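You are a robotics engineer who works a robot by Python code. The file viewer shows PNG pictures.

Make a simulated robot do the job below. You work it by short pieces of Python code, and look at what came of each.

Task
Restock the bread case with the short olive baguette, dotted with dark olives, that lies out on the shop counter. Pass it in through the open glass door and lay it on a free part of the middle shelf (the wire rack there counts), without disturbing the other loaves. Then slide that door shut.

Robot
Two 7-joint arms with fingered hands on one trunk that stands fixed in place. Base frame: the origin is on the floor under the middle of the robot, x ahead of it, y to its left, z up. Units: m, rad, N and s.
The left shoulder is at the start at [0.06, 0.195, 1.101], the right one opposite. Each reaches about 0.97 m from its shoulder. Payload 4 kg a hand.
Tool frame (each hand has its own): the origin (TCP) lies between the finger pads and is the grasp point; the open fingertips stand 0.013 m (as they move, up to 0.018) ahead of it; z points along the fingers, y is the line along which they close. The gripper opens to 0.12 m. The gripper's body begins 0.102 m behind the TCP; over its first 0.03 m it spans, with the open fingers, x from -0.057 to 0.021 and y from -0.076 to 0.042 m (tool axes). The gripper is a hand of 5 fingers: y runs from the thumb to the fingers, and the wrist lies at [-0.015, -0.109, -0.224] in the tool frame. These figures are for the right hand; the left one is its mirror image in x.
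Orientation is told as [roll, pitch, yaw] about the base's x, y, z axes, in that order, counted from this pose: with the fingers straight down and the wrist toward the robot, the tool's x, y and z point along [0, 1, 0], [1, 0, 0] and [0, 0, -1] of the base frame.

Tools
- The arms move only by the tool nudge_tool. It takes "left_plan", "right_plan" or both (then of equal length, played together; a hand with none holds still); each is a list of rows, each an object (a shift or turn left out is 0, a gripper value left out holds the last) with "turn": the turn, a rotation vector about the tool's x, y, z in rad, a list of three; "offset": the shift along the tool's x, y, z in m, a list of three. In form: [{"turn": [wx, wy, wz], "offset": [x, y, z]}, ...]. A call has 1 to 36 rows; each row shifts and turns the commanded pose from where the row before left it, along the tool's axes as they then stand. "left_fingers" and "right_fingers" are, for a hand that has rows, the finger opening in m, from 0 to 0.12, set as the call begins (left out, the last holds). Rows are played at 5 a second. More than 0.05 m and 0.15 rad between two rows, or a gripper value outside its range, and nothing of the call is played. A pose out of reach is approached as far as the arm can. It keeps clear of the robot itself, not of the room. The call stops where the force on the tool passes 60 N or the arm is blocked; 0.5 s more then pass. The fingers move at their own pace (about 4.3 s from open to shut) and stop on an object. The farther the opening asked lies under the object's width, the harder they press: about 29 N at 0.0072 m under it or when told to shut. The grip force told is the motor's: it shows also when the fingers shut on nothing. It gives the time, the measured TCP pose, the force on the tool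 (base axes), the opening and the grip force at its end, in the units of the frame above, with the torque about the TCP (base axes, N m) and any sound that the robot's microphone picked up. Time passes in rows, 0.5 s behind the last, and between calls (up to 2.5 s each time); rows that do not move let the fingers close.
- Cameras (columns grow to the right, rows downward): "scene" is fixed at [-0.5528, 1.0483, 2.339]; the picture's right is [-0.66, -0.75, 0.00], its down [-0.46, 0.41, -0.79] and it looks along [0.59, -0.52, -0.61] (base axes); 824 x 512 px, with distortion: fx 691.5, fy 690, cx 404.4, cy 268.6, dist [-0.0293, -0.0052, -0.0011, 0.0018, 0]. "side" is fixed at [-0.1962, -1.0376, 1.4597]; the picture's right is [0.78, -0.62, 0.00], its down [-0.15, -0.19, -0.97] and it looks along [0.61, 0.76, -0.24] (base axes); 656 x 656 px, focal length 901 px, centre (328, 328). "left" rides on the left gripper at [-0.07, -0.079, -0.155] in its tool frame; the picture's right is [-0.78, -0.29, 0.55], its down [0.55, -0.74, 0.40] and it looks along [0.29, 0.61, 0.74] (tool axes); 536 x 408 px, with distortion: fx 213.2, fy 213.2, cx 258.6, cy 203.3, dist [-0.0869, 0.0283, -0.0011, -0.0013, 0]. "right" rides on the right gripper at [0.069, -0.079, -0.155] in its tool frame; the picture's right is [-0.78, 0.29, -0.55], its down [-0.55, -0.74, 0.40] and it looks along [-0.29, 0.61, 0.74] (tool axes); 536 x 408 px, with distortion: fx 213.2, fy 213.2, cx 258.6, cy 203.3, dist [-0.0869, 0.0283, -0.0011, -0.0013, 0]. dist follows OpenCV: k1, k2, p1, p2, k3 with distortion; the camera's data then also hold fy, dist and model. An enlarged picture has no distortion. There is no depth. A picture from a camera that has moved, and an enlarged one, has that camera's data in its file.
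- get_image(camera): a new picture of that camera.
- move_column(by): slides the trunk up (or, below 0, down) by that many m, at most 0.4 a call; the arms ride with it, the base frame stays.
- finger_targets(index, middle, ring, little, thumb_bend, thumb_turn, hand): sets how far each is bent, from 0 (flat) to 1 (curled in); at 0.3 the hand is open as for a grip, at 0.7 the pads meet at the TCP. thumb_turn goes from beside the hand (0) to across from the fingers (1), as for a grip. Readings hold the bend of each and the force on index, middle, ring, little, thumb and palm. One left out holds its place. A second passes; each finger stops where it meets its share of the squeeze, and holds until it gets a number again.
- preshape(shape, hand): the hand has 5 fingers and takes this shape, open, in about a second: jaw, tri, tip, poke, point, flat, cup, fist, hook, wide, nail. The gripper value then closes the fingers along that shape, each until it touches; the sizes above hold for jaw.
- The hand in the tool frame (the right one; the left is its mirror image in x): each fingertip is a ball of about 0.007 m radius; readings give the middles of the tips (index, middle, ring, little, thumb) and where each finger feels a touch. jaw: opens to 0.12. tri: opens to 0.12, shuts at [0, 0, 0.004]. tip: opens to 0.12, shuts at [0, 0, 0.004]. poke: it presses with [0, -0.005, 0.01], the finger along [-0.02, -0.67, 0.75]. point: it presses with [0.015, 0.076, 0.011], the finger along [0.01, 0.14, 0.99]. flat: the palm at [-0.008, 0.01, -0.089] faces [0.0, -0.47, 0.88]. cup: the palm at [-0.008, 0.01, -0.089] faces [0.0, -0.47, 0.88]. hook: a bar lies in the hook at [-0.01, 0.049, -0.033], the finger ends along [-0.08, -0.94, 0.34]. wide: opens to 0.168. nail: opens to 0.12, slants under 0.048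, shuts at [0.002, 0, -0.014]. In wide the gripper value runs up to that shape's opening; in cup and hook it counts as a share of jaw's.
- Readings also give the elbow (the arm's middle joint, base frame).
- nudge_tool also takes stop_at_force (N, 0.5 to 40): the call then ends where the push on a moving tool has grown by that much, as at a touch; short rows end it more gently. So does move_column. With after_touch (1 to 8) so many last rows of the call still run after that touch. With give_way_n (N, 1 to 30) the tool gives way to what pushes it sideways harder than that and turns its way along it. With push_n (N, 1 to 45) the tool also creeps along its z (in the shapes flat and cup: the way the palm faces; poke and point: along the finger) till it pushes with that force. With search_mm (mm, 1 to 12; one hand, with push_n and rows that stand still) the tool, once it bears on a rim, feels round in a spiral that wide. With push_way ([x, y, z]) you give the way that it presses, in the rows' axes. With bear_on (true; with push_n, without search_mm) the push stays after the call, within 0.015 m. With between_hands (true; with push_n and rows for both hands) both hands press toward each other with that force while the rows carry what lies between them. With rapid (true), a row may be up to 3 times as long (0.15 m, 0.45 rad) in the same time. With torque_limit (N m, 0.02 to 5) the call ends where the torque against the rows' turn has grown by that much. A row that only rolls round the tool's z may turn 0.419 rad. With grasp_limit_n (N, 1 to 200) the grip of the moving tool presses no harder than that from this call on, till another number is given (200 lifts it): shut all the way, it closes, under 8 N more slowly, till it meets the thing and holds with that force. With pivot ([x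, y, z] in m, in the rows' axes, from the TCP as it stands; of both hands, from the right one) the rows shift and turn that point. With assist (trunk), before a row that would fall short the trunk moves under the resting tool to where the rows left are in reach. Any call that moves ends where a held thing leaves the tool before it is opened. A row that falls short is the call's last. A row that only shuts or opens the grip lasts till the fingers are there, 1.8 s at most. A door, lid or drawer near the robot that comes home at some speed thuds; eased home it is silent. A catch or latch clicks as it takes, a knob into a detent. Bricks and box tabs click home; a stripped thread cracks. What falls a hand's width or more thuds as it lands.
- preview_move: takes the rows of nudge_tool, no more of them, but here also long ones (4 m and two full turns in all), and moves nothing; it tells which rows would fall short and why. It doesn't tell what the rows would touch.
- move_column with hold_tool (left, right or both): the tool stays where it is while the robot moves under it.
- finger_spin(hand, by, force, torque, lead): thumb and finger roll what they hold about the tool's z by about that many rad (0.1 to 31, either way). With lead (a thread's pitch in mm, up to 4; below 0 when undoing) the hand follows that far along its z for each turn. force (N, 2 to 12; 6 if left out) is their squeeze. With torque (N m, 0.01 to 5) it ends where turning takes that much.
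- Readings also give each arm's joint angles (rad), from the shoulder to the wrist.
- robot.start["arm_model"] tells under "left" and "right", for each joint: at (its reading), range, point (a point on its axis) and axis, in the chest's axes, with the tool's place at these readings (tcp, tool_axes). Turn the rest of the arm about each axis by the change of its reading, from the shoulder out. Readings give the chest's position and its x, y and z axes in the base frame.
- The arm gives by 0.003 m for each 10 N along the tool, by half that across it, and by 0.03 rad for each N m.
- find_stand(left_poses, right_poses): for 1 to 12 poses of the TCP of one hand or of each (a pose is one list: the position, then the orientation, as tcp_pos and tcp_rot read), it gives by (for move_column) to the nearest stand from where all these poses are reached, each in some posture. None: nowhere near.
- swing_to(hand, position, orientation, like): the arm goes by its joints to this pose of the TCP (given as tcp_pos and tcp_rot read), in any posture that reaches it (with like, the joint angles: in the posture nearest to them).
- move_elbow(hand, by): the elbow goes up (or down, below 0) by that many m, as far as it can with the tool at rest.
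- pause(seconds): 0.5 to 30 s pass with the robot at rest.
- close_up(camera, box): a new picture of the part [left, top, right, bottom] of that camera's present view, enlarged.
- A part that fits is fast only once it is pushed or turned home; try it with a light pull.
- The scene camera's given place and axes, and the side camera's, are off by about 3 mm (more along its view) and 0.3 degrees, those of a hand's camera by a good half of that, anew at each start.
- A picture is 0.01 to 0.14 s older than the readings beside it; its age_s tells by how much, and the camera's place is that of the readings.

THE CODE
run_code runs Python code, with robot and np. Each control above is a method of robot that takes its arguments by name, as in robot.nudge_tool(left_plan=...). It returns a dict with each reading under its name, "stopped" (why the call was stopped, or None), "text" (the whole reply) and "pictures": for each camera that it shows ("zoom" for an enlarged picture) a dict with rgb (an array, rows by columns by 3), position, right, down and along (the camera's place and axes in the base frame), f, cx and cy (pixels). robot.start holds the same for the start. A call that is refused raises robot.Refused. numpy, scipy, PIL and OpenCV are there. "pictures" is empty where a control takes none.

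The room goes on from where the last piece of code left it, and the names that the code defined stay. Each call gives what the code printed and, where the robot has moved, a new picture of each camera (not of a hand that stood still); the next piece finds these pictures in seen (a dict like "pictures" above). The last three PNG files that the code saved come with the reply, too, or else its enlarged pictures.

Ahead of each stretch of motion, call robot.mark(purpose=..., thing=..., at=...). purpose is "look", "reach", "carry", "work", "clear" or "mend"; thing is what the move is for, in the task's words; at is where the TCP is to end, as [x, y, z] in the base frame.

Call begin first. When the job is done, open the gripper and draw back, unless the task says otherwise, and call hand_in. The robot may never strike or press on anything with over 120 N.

Request:
begin()

```text
The code runs in /workdir/runs/start0.
time: 0.0
left_tcp_pos: [0.3651, 0.195, 1.3578]
left_tcp_rot: [-0.001, 0.0, 0.0]
left_ft_force: [-0.1, -1.0, -0.2]
left_ft_torque: [-0.02, 0.0, 0.03]
left_grip_width: 0.1195
left_finger_force: 0.1
left_shape: jaw
left_bend: [0.3, 0.3, 0.3, 0.3, 0.3, 0.97]
left_finger forces: [0.0, 0.1, 0.0, 0.1, 0.0, 0.0]
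left_fingertips: [[-0.0053, 0.0671, 0.0046], [0.0111, 0.0672, 0.0052], [0.0276, 0.0685, 0.0002], [0.0431, 0.0693, -0.0178], [0.0002, -0.067, 0.0014]]
left_joint angles: [-0.223, -0.408, 0.407, 1.817, -0.469, 1.339, 0.536]
left_elbow: [-0.0497, 0.3192, 1.4155]
right_tcp_pos: [0.5088, -0.1647, 1.2798]
right_tcp_rot: [0.0, -0.001, 0.001]
right_ft_force: [0.1, 0.5, 0.2]
right_ft_torque: [0.0, 0.0, 0.02]
right_grip_width: 0.1197
right_finger_force: 0.1
right_shape: jaw
right_bend: [0.3, 0.3, 0.3, 0.3, 0.3, 0.97]
right_finger forces: [0.0, 0.0, 0.0, 0.1, 0.0, 0.0]
right_fingertips: [[0.0058, 0.0679, 0.0057], [-0.0114, 0.0668, 0.0054], [-0.0276, 0.0679, 0.0001], [-0.0431, 0.0691, -0.0185], [0.0002, -0.0662, 0.0021]]
right_joint angles: [-0.428, -0.089, 0.122, 1.826, -0.668, 1.058, 0.667]
right_elbow: [0.0661, -0.3119, 1.4364]
trunk travel left (down, up): [-0.523, 0.067]
chest position: [0.0004, -0.0004, 1.1015]
chest axes: [[1.0, 0.0, -0.0005], [0.0, 1.0, -0.0001], [0.0005, 0.0001, 1.0]]
at 0 s; pictures: scene, right, left, side
```

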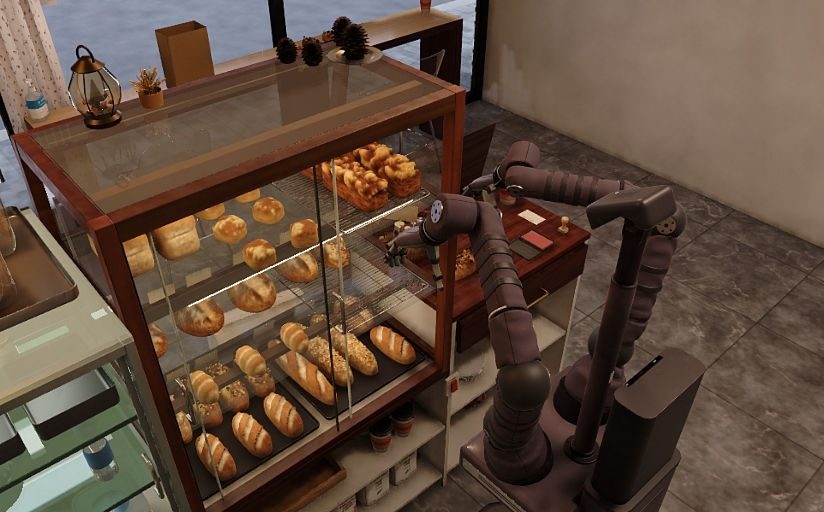

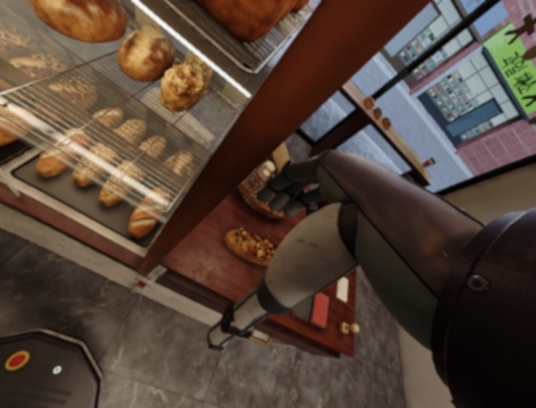

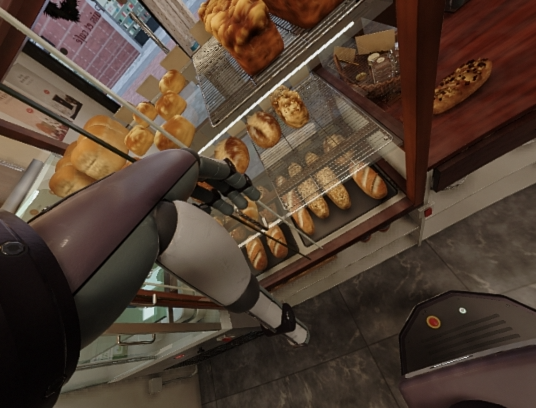

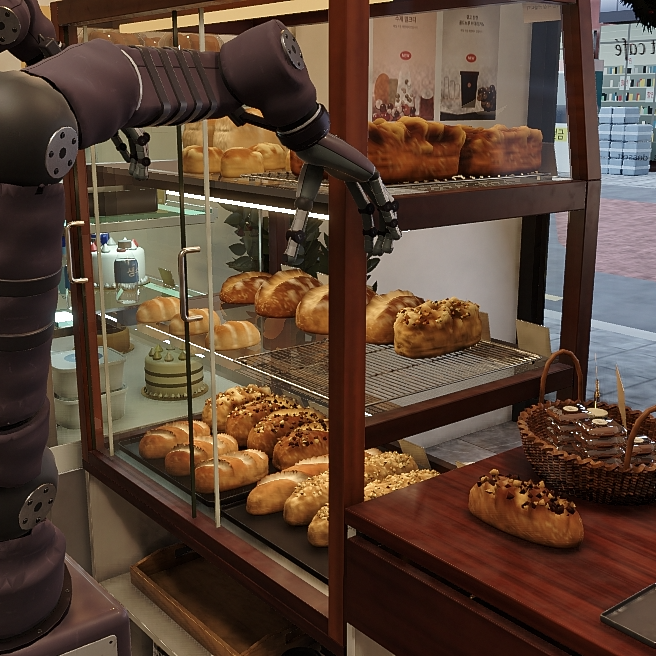

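```python
import pickle, cv2
from PIL import Image
S=robot.start
print(S.keys())
for k,p in S['pictures'].items():
    print(k,{a:(np.round(b,4).tolist() if a not in('rgb','model') else getattr(b,'shape',b)) for a,b in p.items()})
print(S['arm_model'])
z1=robot.close_up(camera='side',box=[420,420,640,600])
z2=robot.close_up(camera='side',box=[160,220,560,470])
z3=robot.close_up(camera='scene',box=[280,130,600,330])
print(z1.keys()); print({a:b for a,b in z1['pictures']['zoom'].items() if a!='rgb'})
```

```text
dict_keys(['stopped', 'text', 'time', 'left_tcp_pos', 'left_tcp_rot', 'left_ft_force', 'left_ft_torque', 'left_grip_width', 'left_finger_force', 'left_shape', 'left_bend', 'left_finger forces', 'left_fingertips', 'left_joint angles', 'left_elbow', 'right_tcp_pos', 'right_tcp_rot', 'right_ft_force', 'right_ft_torque', 'right_grip_width', 'right_finger_force', 'right_shape', 'right_bend', 'right_finger forces', 'right_fingertips', 'right_joint angles', 'right_elbow', 'trunk travel left (down, up)', 'chest position', 'chest axes', 'pictures', 'arm_model'])
scene {'position': [-0.5528, 1.0483, 2.339], 'right': [-0.6598, -0.7515, 0.0], 'down': [-0.4617, 0.4054, -0.789], 'along': [0.5929, -0.5206, -0.6144], 'f': 691.5, 'cx': 404.4, 'cy': 268.6, 'fy': 690.0, 'dist': [-0.0293, -0.0052, -0.0011, 0.0018, 0.0], 'model': 'radial', 'age_s': 0.071, 'rgb': (512, 824, 3)}
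right {'position': [0.4291, -0.094, 1.4344], 'right': [0.2913, -0.7841, 0.548], 'down': [-0.7351, -0.5501, -0.3963], 'along': [0.6121, -0.2875, -0.7367], 'f': 213.2, 'cx': 258.6, 'cy': 203.3, 'fy': 213.2, 'dist': [-0.0869, 0.0283, -0.0011, -0.0013, 0.0], 'model': 'radial', 'age_s': 0.037, 'rgb': (408, 536, 3)}
left {'position': [0.2868, 0.1262, 1.5142], 'right': [-0.29, -0.785, -0.5475], 'down': [-0.735, 0.5491, -0.3978], 'along': [0.6128, 0.287, -0.7362], 'f': 213.2, 'cx': 258.6, 'cy': 203.3, 'fy': 213.2, 'dist': [-0.0869, 0.0283, -0.0011, -0.0013, 0.0], 'model': 'radial', 'age_s': 0.025, 'rgb': (408, 536, 3)}
side {'position': [-0.1962, -1.0376, 1.4597], 'right': [0.7806, -0.625, 0.0], 'down': [-0.1519, -0.1897, -0.97], 'along': [0.6063, 0.7572, -0.243], 'f': 901.2, 'cx': 328.0, 'cy': 328.0, 'age_s': 0.116, 'rgb': (656, 656, 3)}
{'left': {'at': [-0.22323, -0.40771, 0.40684, 1.81602, -0.47037, 1.33919, 0.53582], 'range': [[-2.25147, 2.25147], [-1.46608, 2.05949], [-2.56563, 2.56563], [0.03491, 2.56563], [-2.86234, 2.86234], [-2.00713, 2.00713], [-3.00197, 3.00197]], 'point': [[0.0595, 0.1376, -0.1558], [0.0594, 0.1946, 0.0003], [0.0185, 0.2365, 0.0883], [-0.0493, 0.3189, 0.3138], [0.0345, 0.2734, 0.3854], [0.2549, 0.2097, 0.4825], [0.297, 0.2097, 0.4266]], 'axis': [[-0.0005, 0.3428, 0.9394], [0.2215, 0.9161, -0.3342], [0.3872, -0.3972, -0.8321], [0.5576, 0.8196, -0.1318], [-0.8063, 0.497, -0.3206], [0.4076, 0.8598, 0.3076], [-0.6023, -0.0001, 0.7983]], 'slides': [False, False, False, False, False, False, False], 'tcp': [0.3636, 0.1947, 0.2589], 'tool_axes': [[0.0, 1.0, 0.0001], [1.0, 0.0, 0.0005], [0.0005, 0.0001, -1.0]]}, 'right': {'at': [-0.42848, -0.08866, 0.12182, 1.82509, -0.66776, 1.05837, 0.66724], 'range': [[-2.25147, 2.25147], [-1.46608, 2.05949], [-2.56563, 2.56563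], [0.03491, 2.56563], [-2.86234, 2.86234], [-2.00713, 2.00713], [-3.00197, 3.00197]], 'point': [[0.0595, -0.1377, -0.1558], [0.0594, -0.1947, 0.0003], [0.0508, -0.2345, 0.0979], [0.0628, -0.3099, 0.3353], [0.1632, -0.2582, 0.3739], [0.3977, -0.1794, 0.4031], [0.4399, -0.1794, 0.3472]], 'axis': [[0.0005, 0.343, -0.9394], [-0.4156, 0.8544, 0.3117], [-0.081, -0.3761, 0.923], [-0.5227, 0.8046, 0.282], [0.8418, 0.5394, 0.0211], [-0.4941, 0.7856, -0.3725], [0.6022, 0.0002, -0.7983]], 'slides': [False, False, False, False, False, False, False], 'tcp': [0.5065, -0.1644, 0.1795], 'tool_axes': [[0.0, 1.0, 0.0003], [1.0, 0.0, 0.0005], [0.0005, 0.0003, -1.0]]}}
dict_keys(['stopped', 'text', '2.98 times; it has an f, cx and cy of its own', 'pictures'])
{'position': array([-0.1962, -1.0376,  1.4597]), 'right': array([ 0.7806, -0.625 ,  0.    ]), 'down': array([-0.1519, -0.1897, -0.97  ]), 'along': array([ 0.6063,  0.7572, -0.243 ]), 'f': 2687.1, 'cx': -274.3, 'cy': -214.7, 'age_s': 0.116}
at 0 s; pictures: 002_zoom.png, 003_zoom.png, 004_zoom.png
```

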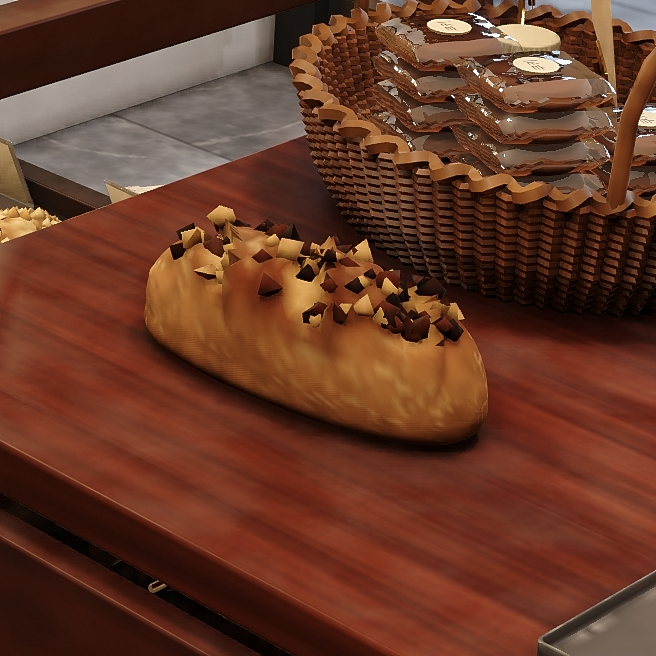

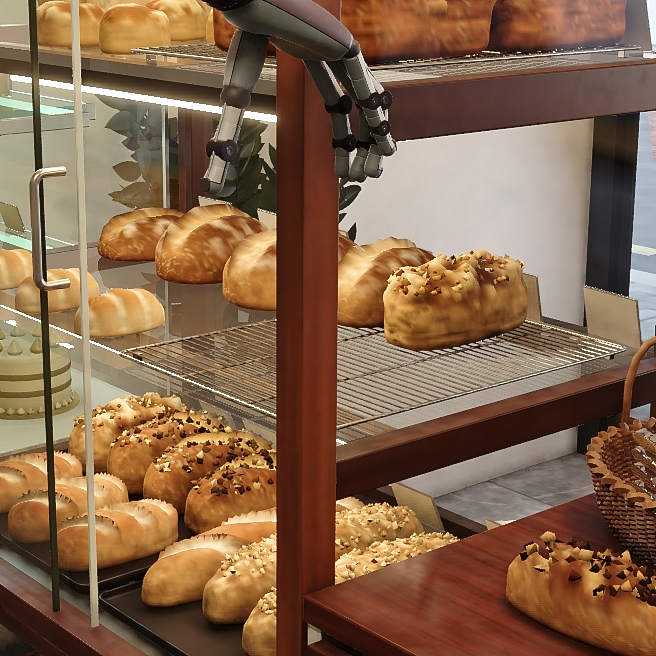

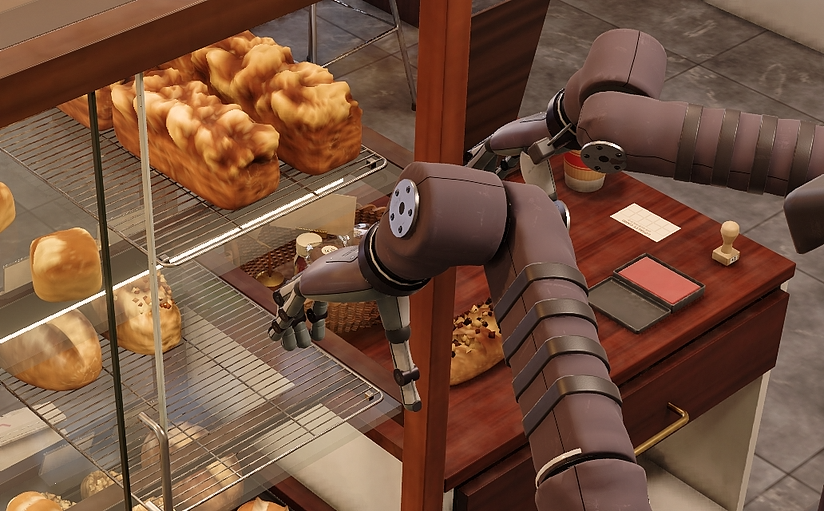

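```python
P0=S['pictures']
def ray(p,u,v):
    f=p['f'];fy=p.get('fy',f) or f
    d=p.get('dist')
    if d is not None:
        K=np.array([[f,0,p['cx']],[0,fy,p['cy']],[0,0,1.]])
        x,y=cv2.undistortPointsIter(np.array([[[u,v]]],float),K,np.array(d,float),None,None,(3,100,1e-9))[0,0]
    else: x,y=(u-p['cx'])/f,(v-p['cy'])/fy
    r=np.array(p['right'])*x+np.array(p['down'])*y+np.array(p['along'])
    return np.array(p['position'],float),r/np.linalg.norm(r)
def proj(p,X):
    X=np.array(X,float)-np.array(p['position'])
    c=np.array([X@np.array(p['right']),X@np.array(p['down']),X@np.array(p['along'])])
    f=p['f'];fy=p.get('fy',f) or f
    K=np.array([[f,0,p['cx']],[0,fy,p['cy']],[0,0,1.]])
    d=p.get('dist')
    d=np.zeros(5) if d is None else np.array(d,float)
    return cv2.projectPoints(c.reshape(1,1,3),np.zeros(3),np.zeros(3),K,d)[0].ravel()
def tri(*obs):
    A=np.zeros((3,3));b=np.zeros(3);R=[]
    for p,u,v in obs:
        o,r=ray(p,u,v);M=np.eye(3)-np.outer(r,r);A+=M;b+=M@o;R.append((o,M))
    X=np.linalg.solve(A,b)
    return X.round(4),[round(float(np.linalg.norm(M@(X-o))),4) for o,M in R]
def onp(p,u,v,ax,val):
    o,r=ray(p,u,v);return (o+r*(val-o[ax])/r[ax]).round(4)
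def Z(cam,box):
    return robot.close_up(camera=cam,box=box)['pictures']['zoom']
Z1,Z2,Z3=[z['pictures']['zoom'] for z in (z1,z2,z3)]
Z4=Z('left',[380,10,520,140])
Z5=Z('right',[190,180,330,290])
Z6=Z('left',[210,40,440,240])
```

```text
at 0 s; pictures: 005_zoom.png, 006_zoom.png, 007_zoom.png
```

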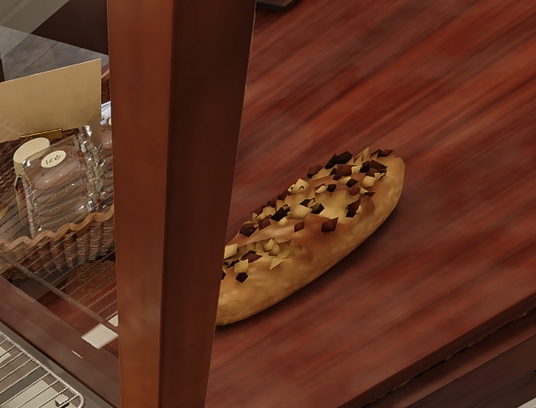

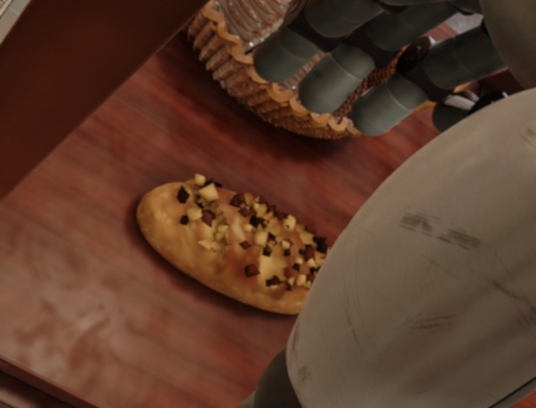

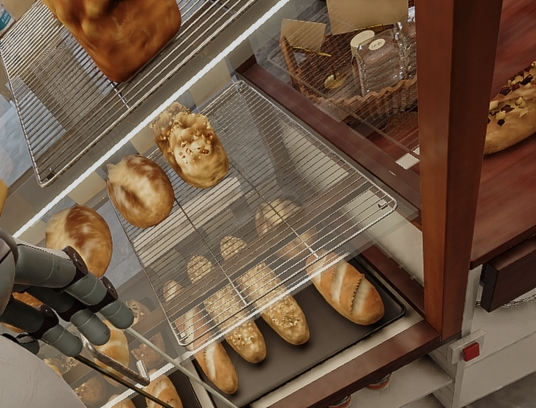

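```python
Z7=Z('side',[40,190,240,390])
Z8=Z('scene',[270,230,470,440])
Z9=Z('scene',[90,190,370,512])
```

```text
at 0 s; pictures: 008_zoom.png, 009_zoom.png, 010_zoom.png
```

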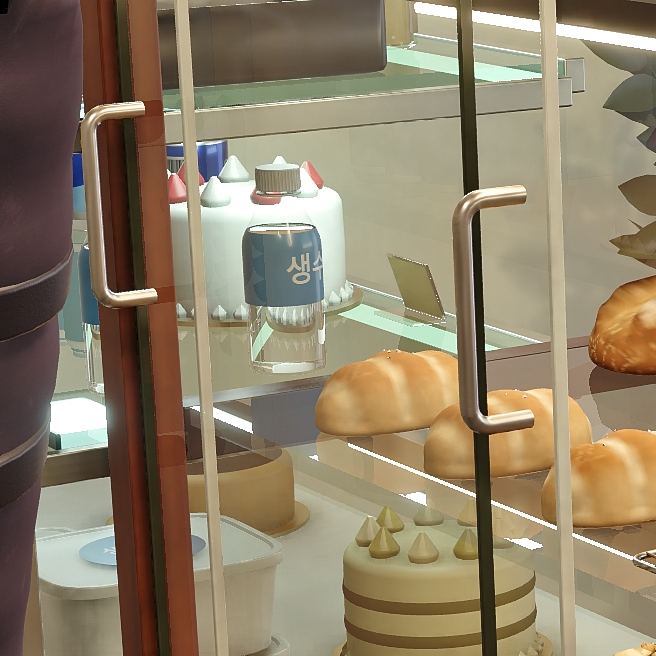

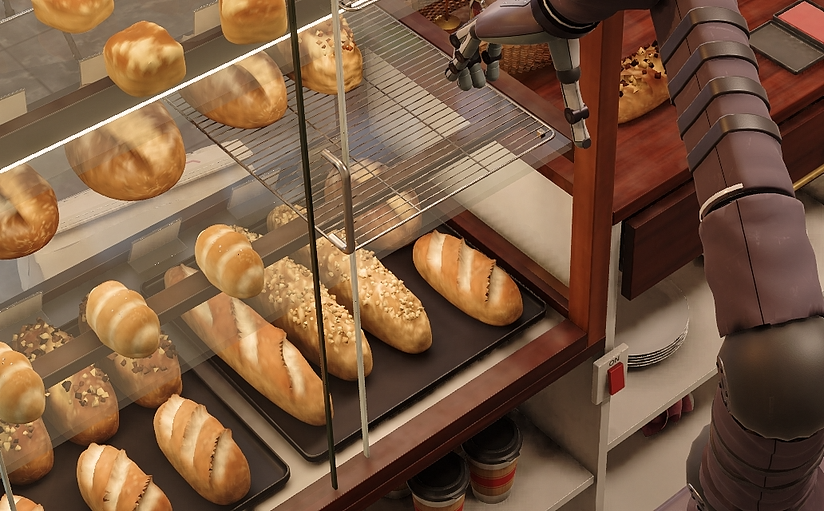

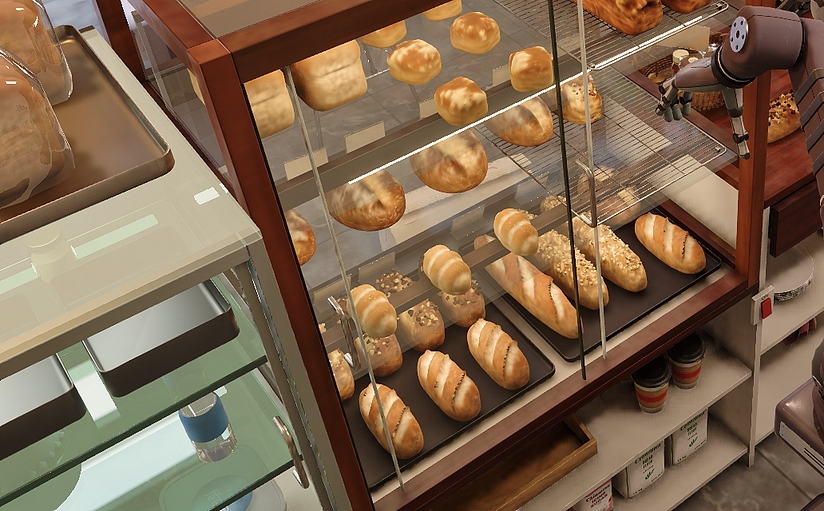

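```python
print('handle top base',tri((Z7,525,194),(Z8,325,153)))
print('handle bot base',tri((Z7,533,418),(Z8,331,236)))
print('handle top corner',tri((Z7,464,203),(Z8,346,172)))
print('handle bot corner',tri((Z7,474,425),(Z8,350,249)), tri((Z7,474,425),(Z8,350,249),(Z6,146,382)))
print('left handle top base',tri((Z7,144,108),(Z9,331,300)))
print('left handle bot base',tri((Z7,156,296),(Z9,347,357)))
print('pale edge bottom',tri((Z2,95,626),(Z8,367,456)))
print('dark edge bottom',tri((Z2,56,610),(Z8,335,488)))
print('rack near right corner',tri((Z8,553,134),(Z6,396,205)),tri((Z3,382,398),(Z6,396,205)))
print('rack near left corner',tri((Z2,124,354),(Z6,183,349)))
print('rack far right corner',tri((Z2,625,349),(Z6,239,81)))
print('top rack near right',tri((Z3,386,162),(Z6,262,-8)))
print('top rack near left',tri((Z3,165,265),(Z6,43,185)),tri((Z3,165,265),(Z2,133,50)))
# baguette olives
print('olive front',tri((Z1,269,286),(Z5,252,271),(Z4,329,226)))
print('olive front',tri((Z1,269,286),(Z5,252,271)))
print('counter corner left',tri((Z2,304,598),(Z3,444,481)))
print('light chunk',tri((Z1,221,214),(Z5,200,180)))
print('dark chunk',tri((Z1,177,250),(Z5,184,219)),tri((Z1,177,250),(Z5,183,195)))
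```

```text
handle top base (array([0.5838, 0.2914, 1.2123]), [0.0053, 0.0053])
handle bot base (array([0.5846, 0.2921, 1.0927]), [0.0047, 0.0047])
handle top corner (array([0.5473, 0.2919, 1.2106]), [0.006, 0.006])
handle bot corner (array([0.5499, 0.2917, 1.0954]), [0.0031, 0.0031]) (array([0.5511, 0.2923, 1.096 ]), [0.002, 0.0043, 0.0024])
left handle top base (array([0.5698, 0.7335, 1.2132]), [0.0057, 0.0057])
left handle bot base (array([0.5698, 0.7348, 1.0923]), [0.0058, 0.0058])
pale edge bottom (array([0.5853, 0.266 , 0.7045]), [0.0055, 0.0055])
dark edge bottom (array([0.5711, 0.3265, 0.7053]), [0.0054, 0.0054])
rack near right corner (array([ 0.6332, -0.0866,  0.9987]), [0.0024, 0.0024]) (array([ 0.6353, -0.0886,  0.9944]), [0.0031, 0.0031])
rack near left corner (array([0.6218, 0.2492, 1.0183]), [0.0046, 0.0046])
rack far right corner (array([ 1.0543, -0.0778,  1.0218]), [0.0002, 0.0002])
top rack near right (array([0.5097, 0.0358, 1.4156]), [0.016, 0.016])
top rack near left (array([0.6269, 0.2196, 1.3393]), [0.0036, 0.0036]) (array([0.6258, 0.2205, 1.3401]), [0.0035, 0.0035])
olive front (array([ 0.6781, -0.3284,  0.9544]), [0.0017, 0.0017, 0.0009])
olive front (array([ 0.6775, -0.329 ,  0.955 ]), [0.0016, 0.0016])
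counter corner left (array([ 0.5604, -0.1271,  0.8919]), [0.0051, 0.0051])
light chunk (array([ 0.7192, -0.2639,  0.956 ]), [0.0022, 0.0022])
dark chunk (array([ 0.6879, -0.2663,  0.948 ]), [0.0011, 0.0011]) (array([ 0.703 , -0.2574,  0.943 ]), [0.0028, 0.0028])
at 0 s; pictures: none, as the robot has not moved
```

```python
from scipy.spatial.transform import Rotation as Rot
R0=np.array([[0,1,0],[1,0,0],[0,0,-1.]]).T
def Rof(rpy): return Rot.from_euler('xyz',rpy).as_matrix()@R0
def rpyof(R): return Rot.from_matrix(R@R0.T).as_euler('xyz')
def tips(s,h):
    return np.array(s[h+'_tcp_pos'])+np.array(s[h+'_fingertips'])@Rof(s[h+'_tcp_rot']).T
def draw(p,pts,name,lines=(),col=(0,255,0)):
    im=np.ascontiguousarray(p['rgb']).copy()
    for X in pts:
        u,v=proj(p,X)
        if abs(u)<5000 and abs(v)<5000: cv2.circle(im,(int(round(u)),int(round(v))),3,col,1)
    for a,b in lines:
        q=[proj(p,np.array(a)+(np.array(b)-np.array(a))*t) for t in np.linspace(0,1,20)]
        cv2.polylines(im,[np.round(q).astype(np.int32)],False,(0,255,255),1)
    Image.fromarray(im).save(name)
C1=Z('side',[280,160,410,290]);draw(C1,tips(S,'right'),'c1.png')
C2=Z('side',[80,90,190,200]);draw(C2,tips(S,'left'),'c2.png')
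C3=Z('scene',[350,215,490,302]);draw(C3,tips(S,'left'),'c3.png')
for C,h in((C1,'right'),(C2,'left'),(C3,'left')): print([proj(C,X).round(0).tolist() for X in tips(S,h)],C['f'])
```

```text
[[451.0, 446.0], [492.0, 454.0], [538.0, 440.0], [585.0, 374.0], [47.0, 490.0]] 4547.5
[[367.0, 514.0], [337.0, 513.0], [310.0, 489.0], [281.0, 413.0], [-164.0, 528.0]] 5374.3
[[309.0, 253.0], [278.0, 270.0], [245.0, 275.0], [213.0, 254.0], [529.0, 410.0]] 4048.9
at 0 s; pictures: c1.png, c2.png, c3.png
```

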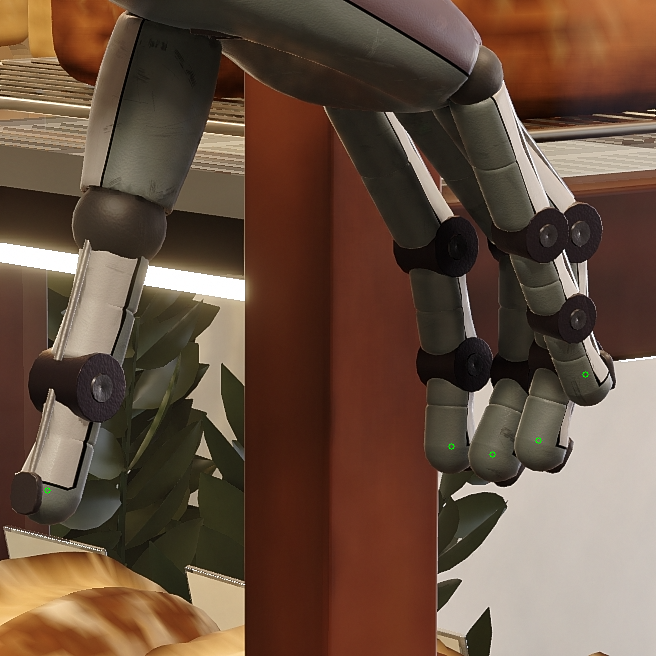

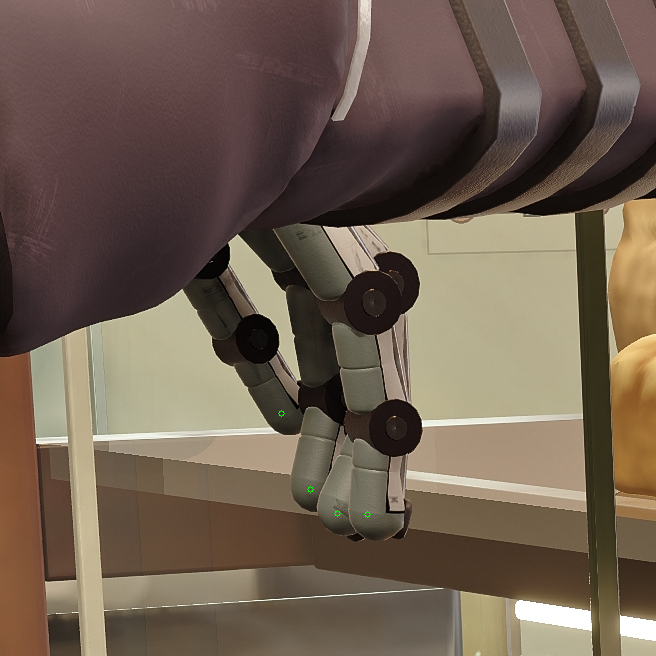

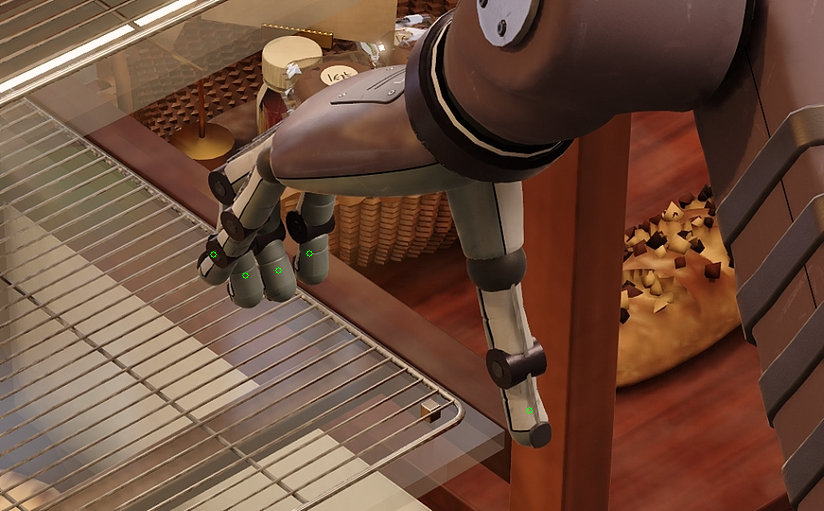

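```python
def corr(p,du,dv):
    q=dict(p);M=np.array([p['right'],p['down'],p['along']]).T
    M2=M@Rot.from_rotvec([dv,-du,0]).as_matrix()
    q['right'],q['down'],q['along']=M2.T;return q
cs=lambda p:corr(p,0.0004,0.0044)
cd=lambda p:corr(p,0.0006,0.0008)
print(proj(cs(C3),tips(S,'left')[0]),proj(cd(C1),tips(S,'right')[0]))
Z1,Z2,Z7=map(cd,(Z1,Z2,Z7));Z3,Z8,Z9,C3=map(cs,(Z3,Z8,Z9,C3))
SC=cs(P0['scene']);SD=cd(P0['side']);L0=P0['left'];RR0=P0['right']
print('handle top base',tri((Z7,525,194),(Z8,325,153)))
print('handle bot base',tri((Z7,533,418),(Z8,331,236)))
print('handle top corner',tri((Z7,464,203),(Z8,346,172)))
print('handle bot corner',tri((Z7,474,425),(Z8,350,249)), tri((Z7,474,425),(Z8,350,249),(Z6,146,382)))
print('left handle top base',tri((Z7,144,108),(Z9,331,300)))
print('pale edge bottom',tri((Z2,95,626),(Z8,367,456)))
print('pale left edge bottom',tri((SD,112,455),(Z9,401,486)))
print('dark edge bottom',tri((Z2,56,610),(Z8,335,488)))
print('rack near right corner',tri((Z8,553,134),(Z6,396,205)),'foot',tri((C3,430,408),(Z6,383,203)))
print('rack near left corner',tri((Z2,124,354),(Z6,183,349)))
print('olive',tri((Z1,269,286),(Z5,252,271),(Z4,329,226),(C3,713,270)))
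print('counter corner left',tri((Z2,304,598),(Z3,444,481)))
def line3(*obs):
    # each obs: p,(u,v),(u,v)
    N=[];d=[]
    for p,a,b in obs:
        o,r1=ray(p,*a);_,r2=ray(p,*b);n=np.cross(r1,r2);n/=np.linalg.norm(n);N.append(n);d.append(n@o)
    return np.array(N),np.array(d)
def at(Ln,ax,val):
    N,d=Ln;idx=[i for i in range(3) if i!=ax]
    s=np.linalg.lstsq(N[:,idx],d-N[:,ax]*val,rcond=None)[0];X=np.zeros(3);X[idx]=s;X[ax]=val
    return X.round(4),(N@X-d).round(4)
Ln=line3((Z2,(12,78),(276,119)),(Z8,(0,172),(330,19)),(Z6,(20,231),(284,3))));print('LED',at(Ln,1,0),at(Ln,1,.3))
Ln=line3((Z2,(126,356),(276,417)),(Z8,(370,243),(548,141)),(Z6,(192,347),(392,212))));print('rack front',at(Ln,1,-.05),at(Ln,1,.2))
Ln=line3((Z2,(338,428),(622,352)),(C3,(30,102),(455,400)),(Z6,(243,82),(393,198))));print('rack right',at(Ln,0,.65),at(Ln,0,1.0))
A1=cd(Z('side',[300,380,420,656]));A2=cd(Z('side',[90,130,370,260]));A3=cs(Z('scene',[390,290,490,400]))
```

```text
Traceback (most recent call last):
  File "code6", line 32
    Ln=line3((Z2,(12,78),(276,119)),(Z8,(0,172),(330,19)),(Z6,(20,231),(284,3))));print('LED',at(Ln,1,0),at(Ln,1,.3))
                                                                                ^
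SyntaxError: unmatched ')'
at 0 s; pictures: none, as the robot has not moved
```

```python
def corr(p,du,dv):
    q=dict(p);M=np.array([p['right'],p['down'],p['along']]).T
    M2=M@Rot.from_rotvec([dv,-du,0]).as_matrix()
    q['right'],q['down'],q['along']=M2.T;return q
cs=lambda p:corr(p,0.0004,0.0044)
cd=lambda p:corr(p,0.0006,0.0008)
print(proj(cs(C3),tips(S,'left')[0]),proj(cd(C1),tips(S,'right')[0]))
Z1,Z2,Z7=map(cd,(Z1,Z2,Z7));Z3,Z8,Z9,C3=map(cs,(Z3,Z8,Z9,C3))
SC=cs(P0['scene']);SD=cd(P0['side']);L0=P0['left'];RR0=P0['right']
print('handle top base',tri((Z7,525,194),(Z8,325,153)))
print('handle bot base',tri((Z7,533,418),(Z8,331,236)))
print('handle top corner',tri((Z7,464,203),(Z8,346,172)))
print('handle bot corner',tri((Z7,474,425),(Z8,350,249)), tri((Z7,474,425),(Z8,350,249),(Z6,146,382)))
print('left handle top base',tri((Z7,144,108),(Z9,331,300)))
print('pale edge bottom',tri((Z2,95,626),(Z8,367,456)))
print('pale left edge bottom',tri((SD,112,455),(Z9,401,486)))
print('dark edge bottom',tri((Z2,56,610),(Z8,335,488)))
print('rack near right corner',tri((Z8,553,134),(Z6,396,205)),'foot',tri((C3,430,408),(Z6,383,203)))
print('rack near left corner',tri((Z2,124,354),(Z6,183,349)))
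print('olive',tri((Z1,269,286),(Z5,252,271),(Z4,329,226),(C3,713,270)))
print('counter corner left',tri((Z2,304,598),(Z3,444,481)))
def line3(*obs):
    N=[];d=[]
    for p,a,b in obs:
        o,r1=ray(p,*a);_,r2=ray(p,*b);n=np.cross(r1,r2);n/=np.linalg.norm(n);N.append(n);d.append(n@o)
    return np.array(N),np.array(d)
def at(Ln,ax,val):
    N,d=Ln;idx=[i for i in range(3) if i!=ax]
    s=np.linalg.lstsq(N[:,idx],d-N[:,ax]*val,rcond=None)[0];X=np.zeros(3);X[idx]=s;X[ax]=val
    return X.round(4),(N@X-d).round(4)
Ln=line3((Z2,(12,78),(276,119)),(Z8,(0,172),(330,19)),(Z6,(20,231),(284,3)));print('LED',at(Ln,1,0),at(Ln,1,.3))
Ln=line3((Z2,(126,356),(276,417)),(Z8,(370,243),(548,141)),(Z6,(192,347),(392,212)));print('rack front',at(Ln,1,-.05),at(Ln,1,.2))
Ln=line3((Z2,(338,428),(622,352)),(C3,(30,102),(455,400)),(Z6,(243,82),(393,198)));print('rack right',at(Ln,0,.65),at(Ln,0,1.0))
A1=cd(Z('side',[300,380,420,656]));A2=cd(Z('side',[90,130,370,260]));A3=cs(Z('scene',[390,290,490,400]))
```

```text
[310.88790186 270.42124923] [453.55391637 449.81283848]
handle top base (array([0.5847, 0.2901, 1.2165]), [0.0016, 0.0016])
handle bot base (array([0.5856, 0.2905, 1.0971]), [0.0009, 0.0009])
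handle top corner (array([0.5482, 0.2906, 1.2148]), [0.0024, 0.0024])
handle bot corner (array([0.5509, 0.2901, 1.0998]), [0.0006, 0.0006]) (array([0.5509, 0.2908, 1.1   ]), [0.0009, 0.0008, 0.0009])
left handle top base (array([0.5702, 0.7318, 1.2173]), [0.0026, 0.0026])
pale edge bottom (array([0.5864, 0.2635, 0.71  ]), [0.0012, 0.0012])
pale left edge bottom (array([0.5898, 0.7008, 0.7128]), [0.0019, 0.0019])
dark edge bottom (array([0.5721, 0.3239, 0.7108]), [0.0012, 0.0012])
rack near right corner (array([ 0.6206, -0.0765,  1.0218]), [0.0005, 0.0005]) foot (array([ 0.6363, -0.0703,  1.0186]), [0.0003, 0.0003])
rack near left corner (array([0.6206, 0.2488, 1.02  ]), [0.0045, 0.0045])
olive (array([ 0.6778, -0.3277,  0.9557]), [0.0015, 0.002, 0.0011, 0.0011])
counter corner left (array([ 0.5617, -0.1289,  0.8971]), [0.0006, 0.0006])
LED (array([0.6941, 0.    , 1.2841]), array([-0.0002, -0.0004,  0.0006])) (array([0.6981, 0.3   , 1.2838]), array([-0.0004, -0.0007,  0.0011]))
rack front (array([ 0.6115, -0.05  ,  1.026 ]), array([ 0.    , -0.0001,  0.    ])) (array([0.6037, 0.2   , 1.032 ]), array([-0.0003,  0.0011, -0.0008]))
rack right (array([ 0.65  , -0.0805,  1.0231]), array([-0.0001,  0.0003, -0.0002])) (array([ 1.    , -0.0812,  1.0231]), array([-0.0003,  0.0011, -0.0011]))
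at 0 s; pictures: 014_zoom.png, 015_zoom.png, 016_zoom.png
```

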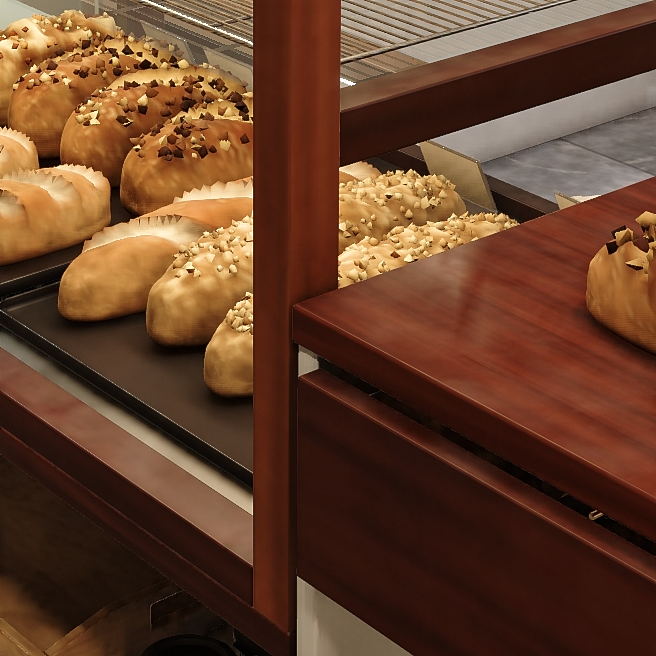

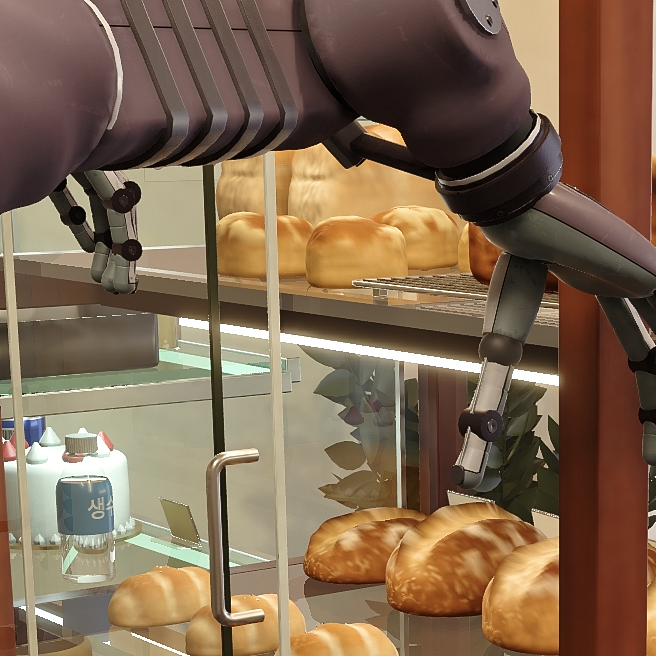

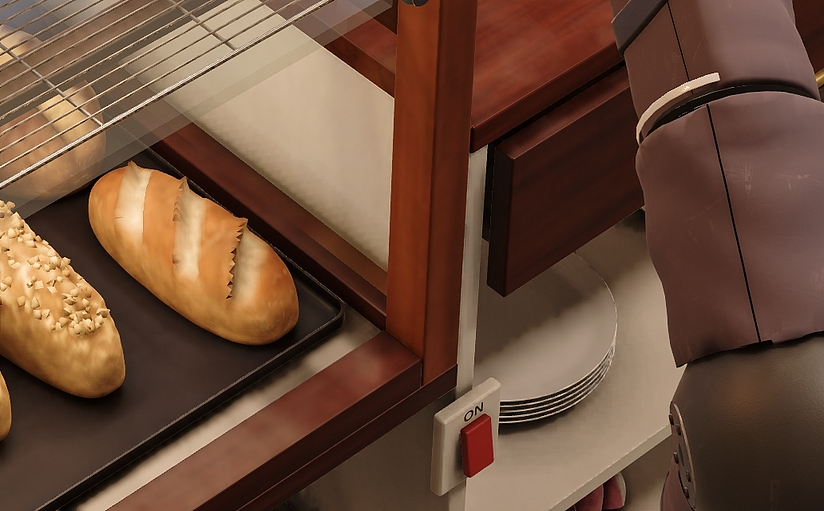

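```python
print('post front-left bottom',tri((A1,253,566),(A3,422,358)))
print('post back-left bottom',onp(A3,385,331,2,0.71))
print('post front-right',onp(A3,457,368,0,0.558),onp(A1,291,300,0,0.558),'back right',onp(A1,339,250,1,-0.127))
print('counter corner',tri((A1,295,306),(A3,473,128)))
# nut loaf
print('nut loaf bottom near', onp(Z2,420,351,2,1.024),onp(Z2,386,338,2,1.03),onp(Z2,526,320,2,1.03), onp(Z6,205,187,2,1.04),onp(Z3,160,354,2,1.03))
print('2nd loaf near',onp(Z6,148,227,2,1.04),onp(Z3,75,391,2,1.03))
# baguette
zc=0.899
for uv in [(150,335),(200,372),(300,418),(400,440),(450,443),(483,425)]: print('bottom contour',onp(Z1,*uv,2,zc+0.006))
for uv in [(345,245),(400,280),(480,297),(600,313)]: print('basket bottom',onp(Z1,*uv,2,zc))
for uv in [(190,40),(225,100),(290,133),(340,138)]: print('basket bottom R',onp(Z5,*uv,2,zc))
for uv in [(300,70),(360,135),(480,185),(610,200)]: print('basket rim',onp(Z1,*uv,2,zc+0.075))
def ortho(p,z,xr,yr,res=0.0005):
    xs=np.arange(xr[1],xr[0],-res);ys=np.arange(yr[1],yr[0],-res)
    X,Y=np.meshgrid(xs,ys,indexing='ij');Pn=np.stack([X,Y,np.full_like(X,z)],-1)-np.array(p['position'])
    a=Pn@np.array(p['along']);u=Pn@np.array(p['right'])/a*p['f']+p['cx'];v=Pn@np.array(p['down'])/a*p['f']+p['cy']
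    im=cv2.remap(np.ascontiguousarray(p['rgb']),u.astype('f4'),v.astype('f4'),cv2.INTER_LINEAR)
    for x in np.arange(np.ceil(xr[0]/.05)*.05,xr[1],.05):
        r=int((xr[1]-x)/res);cv2.line(im,(0,r),(im.shape[1],r),(0,200,0),1);cv2.putText(im,'%.2f'%x,(0,r-2),0,.4,(255,255,255))
    for y in np.arange(np.ceil(yr[0]/.05)*.05,yr[1],.05):
        c=int((yr[1]-y)/res);cv2.line(im,(c,0),(c,im.shape[0]),(0,200,0),1);cv2.putText(im,'%.2f'%y,(c,12),0,.4,(255,255,255))
    return im
ims=[ortho(p,0.92,(0.6,0.8),(-0.46,-0.19)) for p in (Z1,Z5,Z4,C3)]
Image.fromarray(np.vstack([np.hstack(ims[:2]),np.hstack(ims[2:])])).save('o.png')
```

```text
post front-left bottom (array([ 0.5605, -0.0917,  0.7063]), [0.0005, 0.0005])
post back-left bottom [ 0.5939 -0.0875  0.71  ]
post front-right [ 0.558  -0.1258  0.6743] [ 0.558  -0.1318  0.905 ] back right [ 0.5998 -0.127   0.924 ]
counter corner (array([ 0.5612, -0.1312,  0.8995]), [0.0005, 0.0005])
nut loaf bottom near [0.874  0.0533 1.024 ] [0.8663 0.0984 1.03  ] [1.043  0.0552 1.03  ] [0.8499 0.0887 1.04  ] [0.8521 0.0776 1.03  ]
2nd loaf near [0.8593 0.2049 1.04  ] [0.8612 0.1968 1.03  ]
bottom contour [ 0.6827 -0.2567  0.905 ]
bottom contour [ 0.672  -0.2971  0.905 ]
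bottom contour [ 0.6726 -0.3544  0.905 ]
bottom contour [ 0.6904 -0.3945  0.905 ]
bottom contour [ 0.705  -0.4096  0.905 ]
bottom contour [ 0.7298 -0.4085  0.905 ]
basket bottom [ 0.8477 -0.239   0.899 ]
basket bottom [ 0.835  -0.2833  0.899 ]
basket bottom [ 0.8494 -0.3201  0.899 ]
basket bottom [ 0.8795 -0.3673  0.899 ]
basket bottom R [ 0.8689 -0.2217  0.899 ]
basket bottom R [ 0.835  -0.2749  0.899 ]
basket bottom R [ 0.846  -0.3465  0.899 ]
basket bottom R [ 0.876  -0.3992  0.899 ]
basket rim [ 0.8691 -0.1871  0.974 ]
basket rim [ 0.8194 -0.2657  0.974 ]
basket rim [ 0.8123 -0.3412  0.974 ]
basket rim [ 0.8441 -0.3896  0.974 ]
at 0 s; pictures: o.png
```

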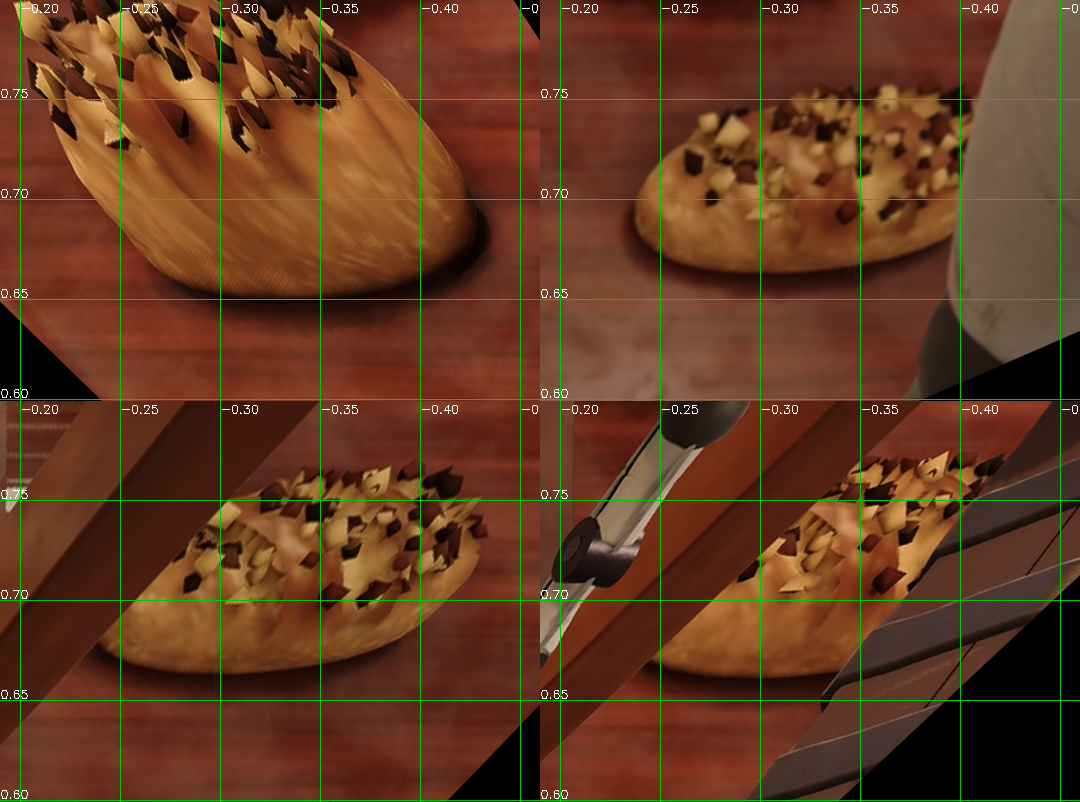

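```python
from scipy.optimize import least_squares
cont=[(Z1,[(146,310),(150,272),(165,248),(150,335),(200,372),(300,418),(400,440),(450,443),(483,425),(487,385),(475,345),(240,226),(330,245),(420,287)]),
(Z5,[(138,215),(145,193),(170,182),(145,240),(175,268),(220,293),(265,310),(295,314),(230,193),(280,214),(320,244)]),
(Z4,[(218,325),(250,317),(300,288),(350,252),(385,220),(402,190),(404,163),(235,237),(290,192),(340,163)]),
(C3,[(620,386),(660,374),(700,352),(738,326)])]
rays=[ray(p,*uv) for p,l in cont for uv in l]
def F(q,X):
    cx,cy,cz,yaw,a,b,c,e1,e2=q
    d=X-[cx,cy,cz];w=d[...,0]*np.cos(yaw)+d[...,1]*np.sin(yaw);l=-d[...,0]*np.sin(yaw)+d[...,1]*np.cos(yaw)
    h=np.where(d[...,2]>0,d[...,2]/c,-d[...,2]/(cz-0.896))
    return (((abs(w/b)**e1+h**e1)**(e2/e1))+abs(l/a)**e2)**(1/e2)
def res(q):
    out=[]
    for o,r in rays:
        t0=(np.array(q[:3])-o)@r;t=t0+np.linspace(-.12,.12,481)
        out.append((F(q,o+t[:,None]*r).min()-1)*0.035)
    return np.array(out+[0.002*(q[7]-2.3),0.002*(q[8]-2.5)])
sol=least_squares(res,[.7,-.327,.92,.1,.09,.035,.04,2.3,2.5],diff_step=1e-3);print(sol.x.round(4),np.std(sol.fun))
BQ=sol.x
AM=S['arm_model']
def fk(h,q,chest):
    m=AM[h];T=np.eye(4);pts=[]
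    for i in range(7):
        p=np.array(m['point'][i]);a=np.array(m['axis'][i]);a/=np.linalg.norm(a)
        pts.append(T[:3,:3]@p+T[:3,3])
        Rm=Rot.from_rotvec(a*(q[i]-m['at'][i])).as_matrix();Ti=np.eye(4);Ti[:3,:3]=Rm;Ti[:3,3]=p-Rm@p;T=T@Ti
    return T[:3,:3]@np.array(m['tcp'])+T[:3,3]+chest,T[:3,:3]@np.array(m['tool_axes']).T,np.array(pts)+chest
print(fk('right',S['right_joint angles'],np.array(S['chest position'])))
def ori(pitch,yaw=0,roll=0):
    return Rot.from_euler('xyz',np.radians([roll,-pitch,yaw])).as_matrix()@R0
print(ori(20).round(2))
def rows(p0,Rr0,poses):
    out=[];p=np.array(p0,float);R=Rr0
    for pn,Rn in poses:
        out.append({'offset':(R.T@(np.array(pn)-p)).tolist(),'turn':Rot.from_matrix(R.T@Rn).as_rotvec().tolist()});p=np.array(pn,float);R=Rn
    return out
cur=S
def pose(h): return np.array(cur[h+'_tcp_pos']),Rof(cur[h+'_tcp_rot'])
way=[((0.53,-0.30,1.18),ori(8,2)),((0.68,-0.32,1.02),ori(15,6)),((0.70,-0.32,0.925),ori(15,6)),((0.66,-0.32,1.03),ori(15,6)),((0.47,-0.26,1.09),ori(15,6)),((0.46,-0.1,1.09),ori(15,6)),((0.47,0.06,1.09),ori(15,6)),((0.70,0.07,1.08),ori(15,6)),((0.70,0.07,1.05),ori(15,6))]
r=robot.preview_move(right_plan=rows(*pose('right'),way));print(r['text'])
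print(robot.find_stand(right_poses=[list(p)+rpyof(R).tolist() for p,R in way])['text'])
```

```text
[ 0.7057 -0.3295  0.9138  0.0961  0.0881  0.0357  0.0543  2.1455  2.3623] 0.0009149860296277195
(array([ 0.50681135, -0.16495428,  1.28075403]), array([[-1.90342464e-04,  1.00000003e+00,  3.81488792e-04],
       [ 1.00000000e+00,  1.90573479e-04, -2.12299511e-04],
       [-2.12372110e-04,  3.81448317e-04, -1.00000007e+00]]), array([[ 0.0599    , -0.1381    ,  0.9457    ],
       [ 0.0598    , -0.19509999,  1.1018    ],
       [ 0.05116554, -0.234909  ,  1.19939329],
       [ 0.06309011, -0.31034379,  1.43678603],
       [ 0.16351781, -0.25864382,  1.47531393],
       [ 0.39804069, -0.1798604 ,  1.50437459],
       [ 0.44023407, -0.17988102,  1.44846959]]))
[[ 0.    0.94  0.34]
 [ 1.    0.    0.  ]
 [ 0.    0.34 -0.94]]
right hand would fall short: row 6, 7, 8, 9 (row 6: the arm would meet the robot's body; short by 0.009 m and 0.0 rad; another posture of the arm reaches the last pose; with assist the robot looks for a place from which the rows are in reach)
right fingertips at the last pose, as now bent (base frame): [[0.764, 0.083, 1.062], [0.765, 0.066, 1.062], [0.767, 0.049, 1.067], [0.765, 0.034, 1.085], [0.635, 0.064, 1.031]]
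by: 0.0
at 0 s; pictures: scene, side
```

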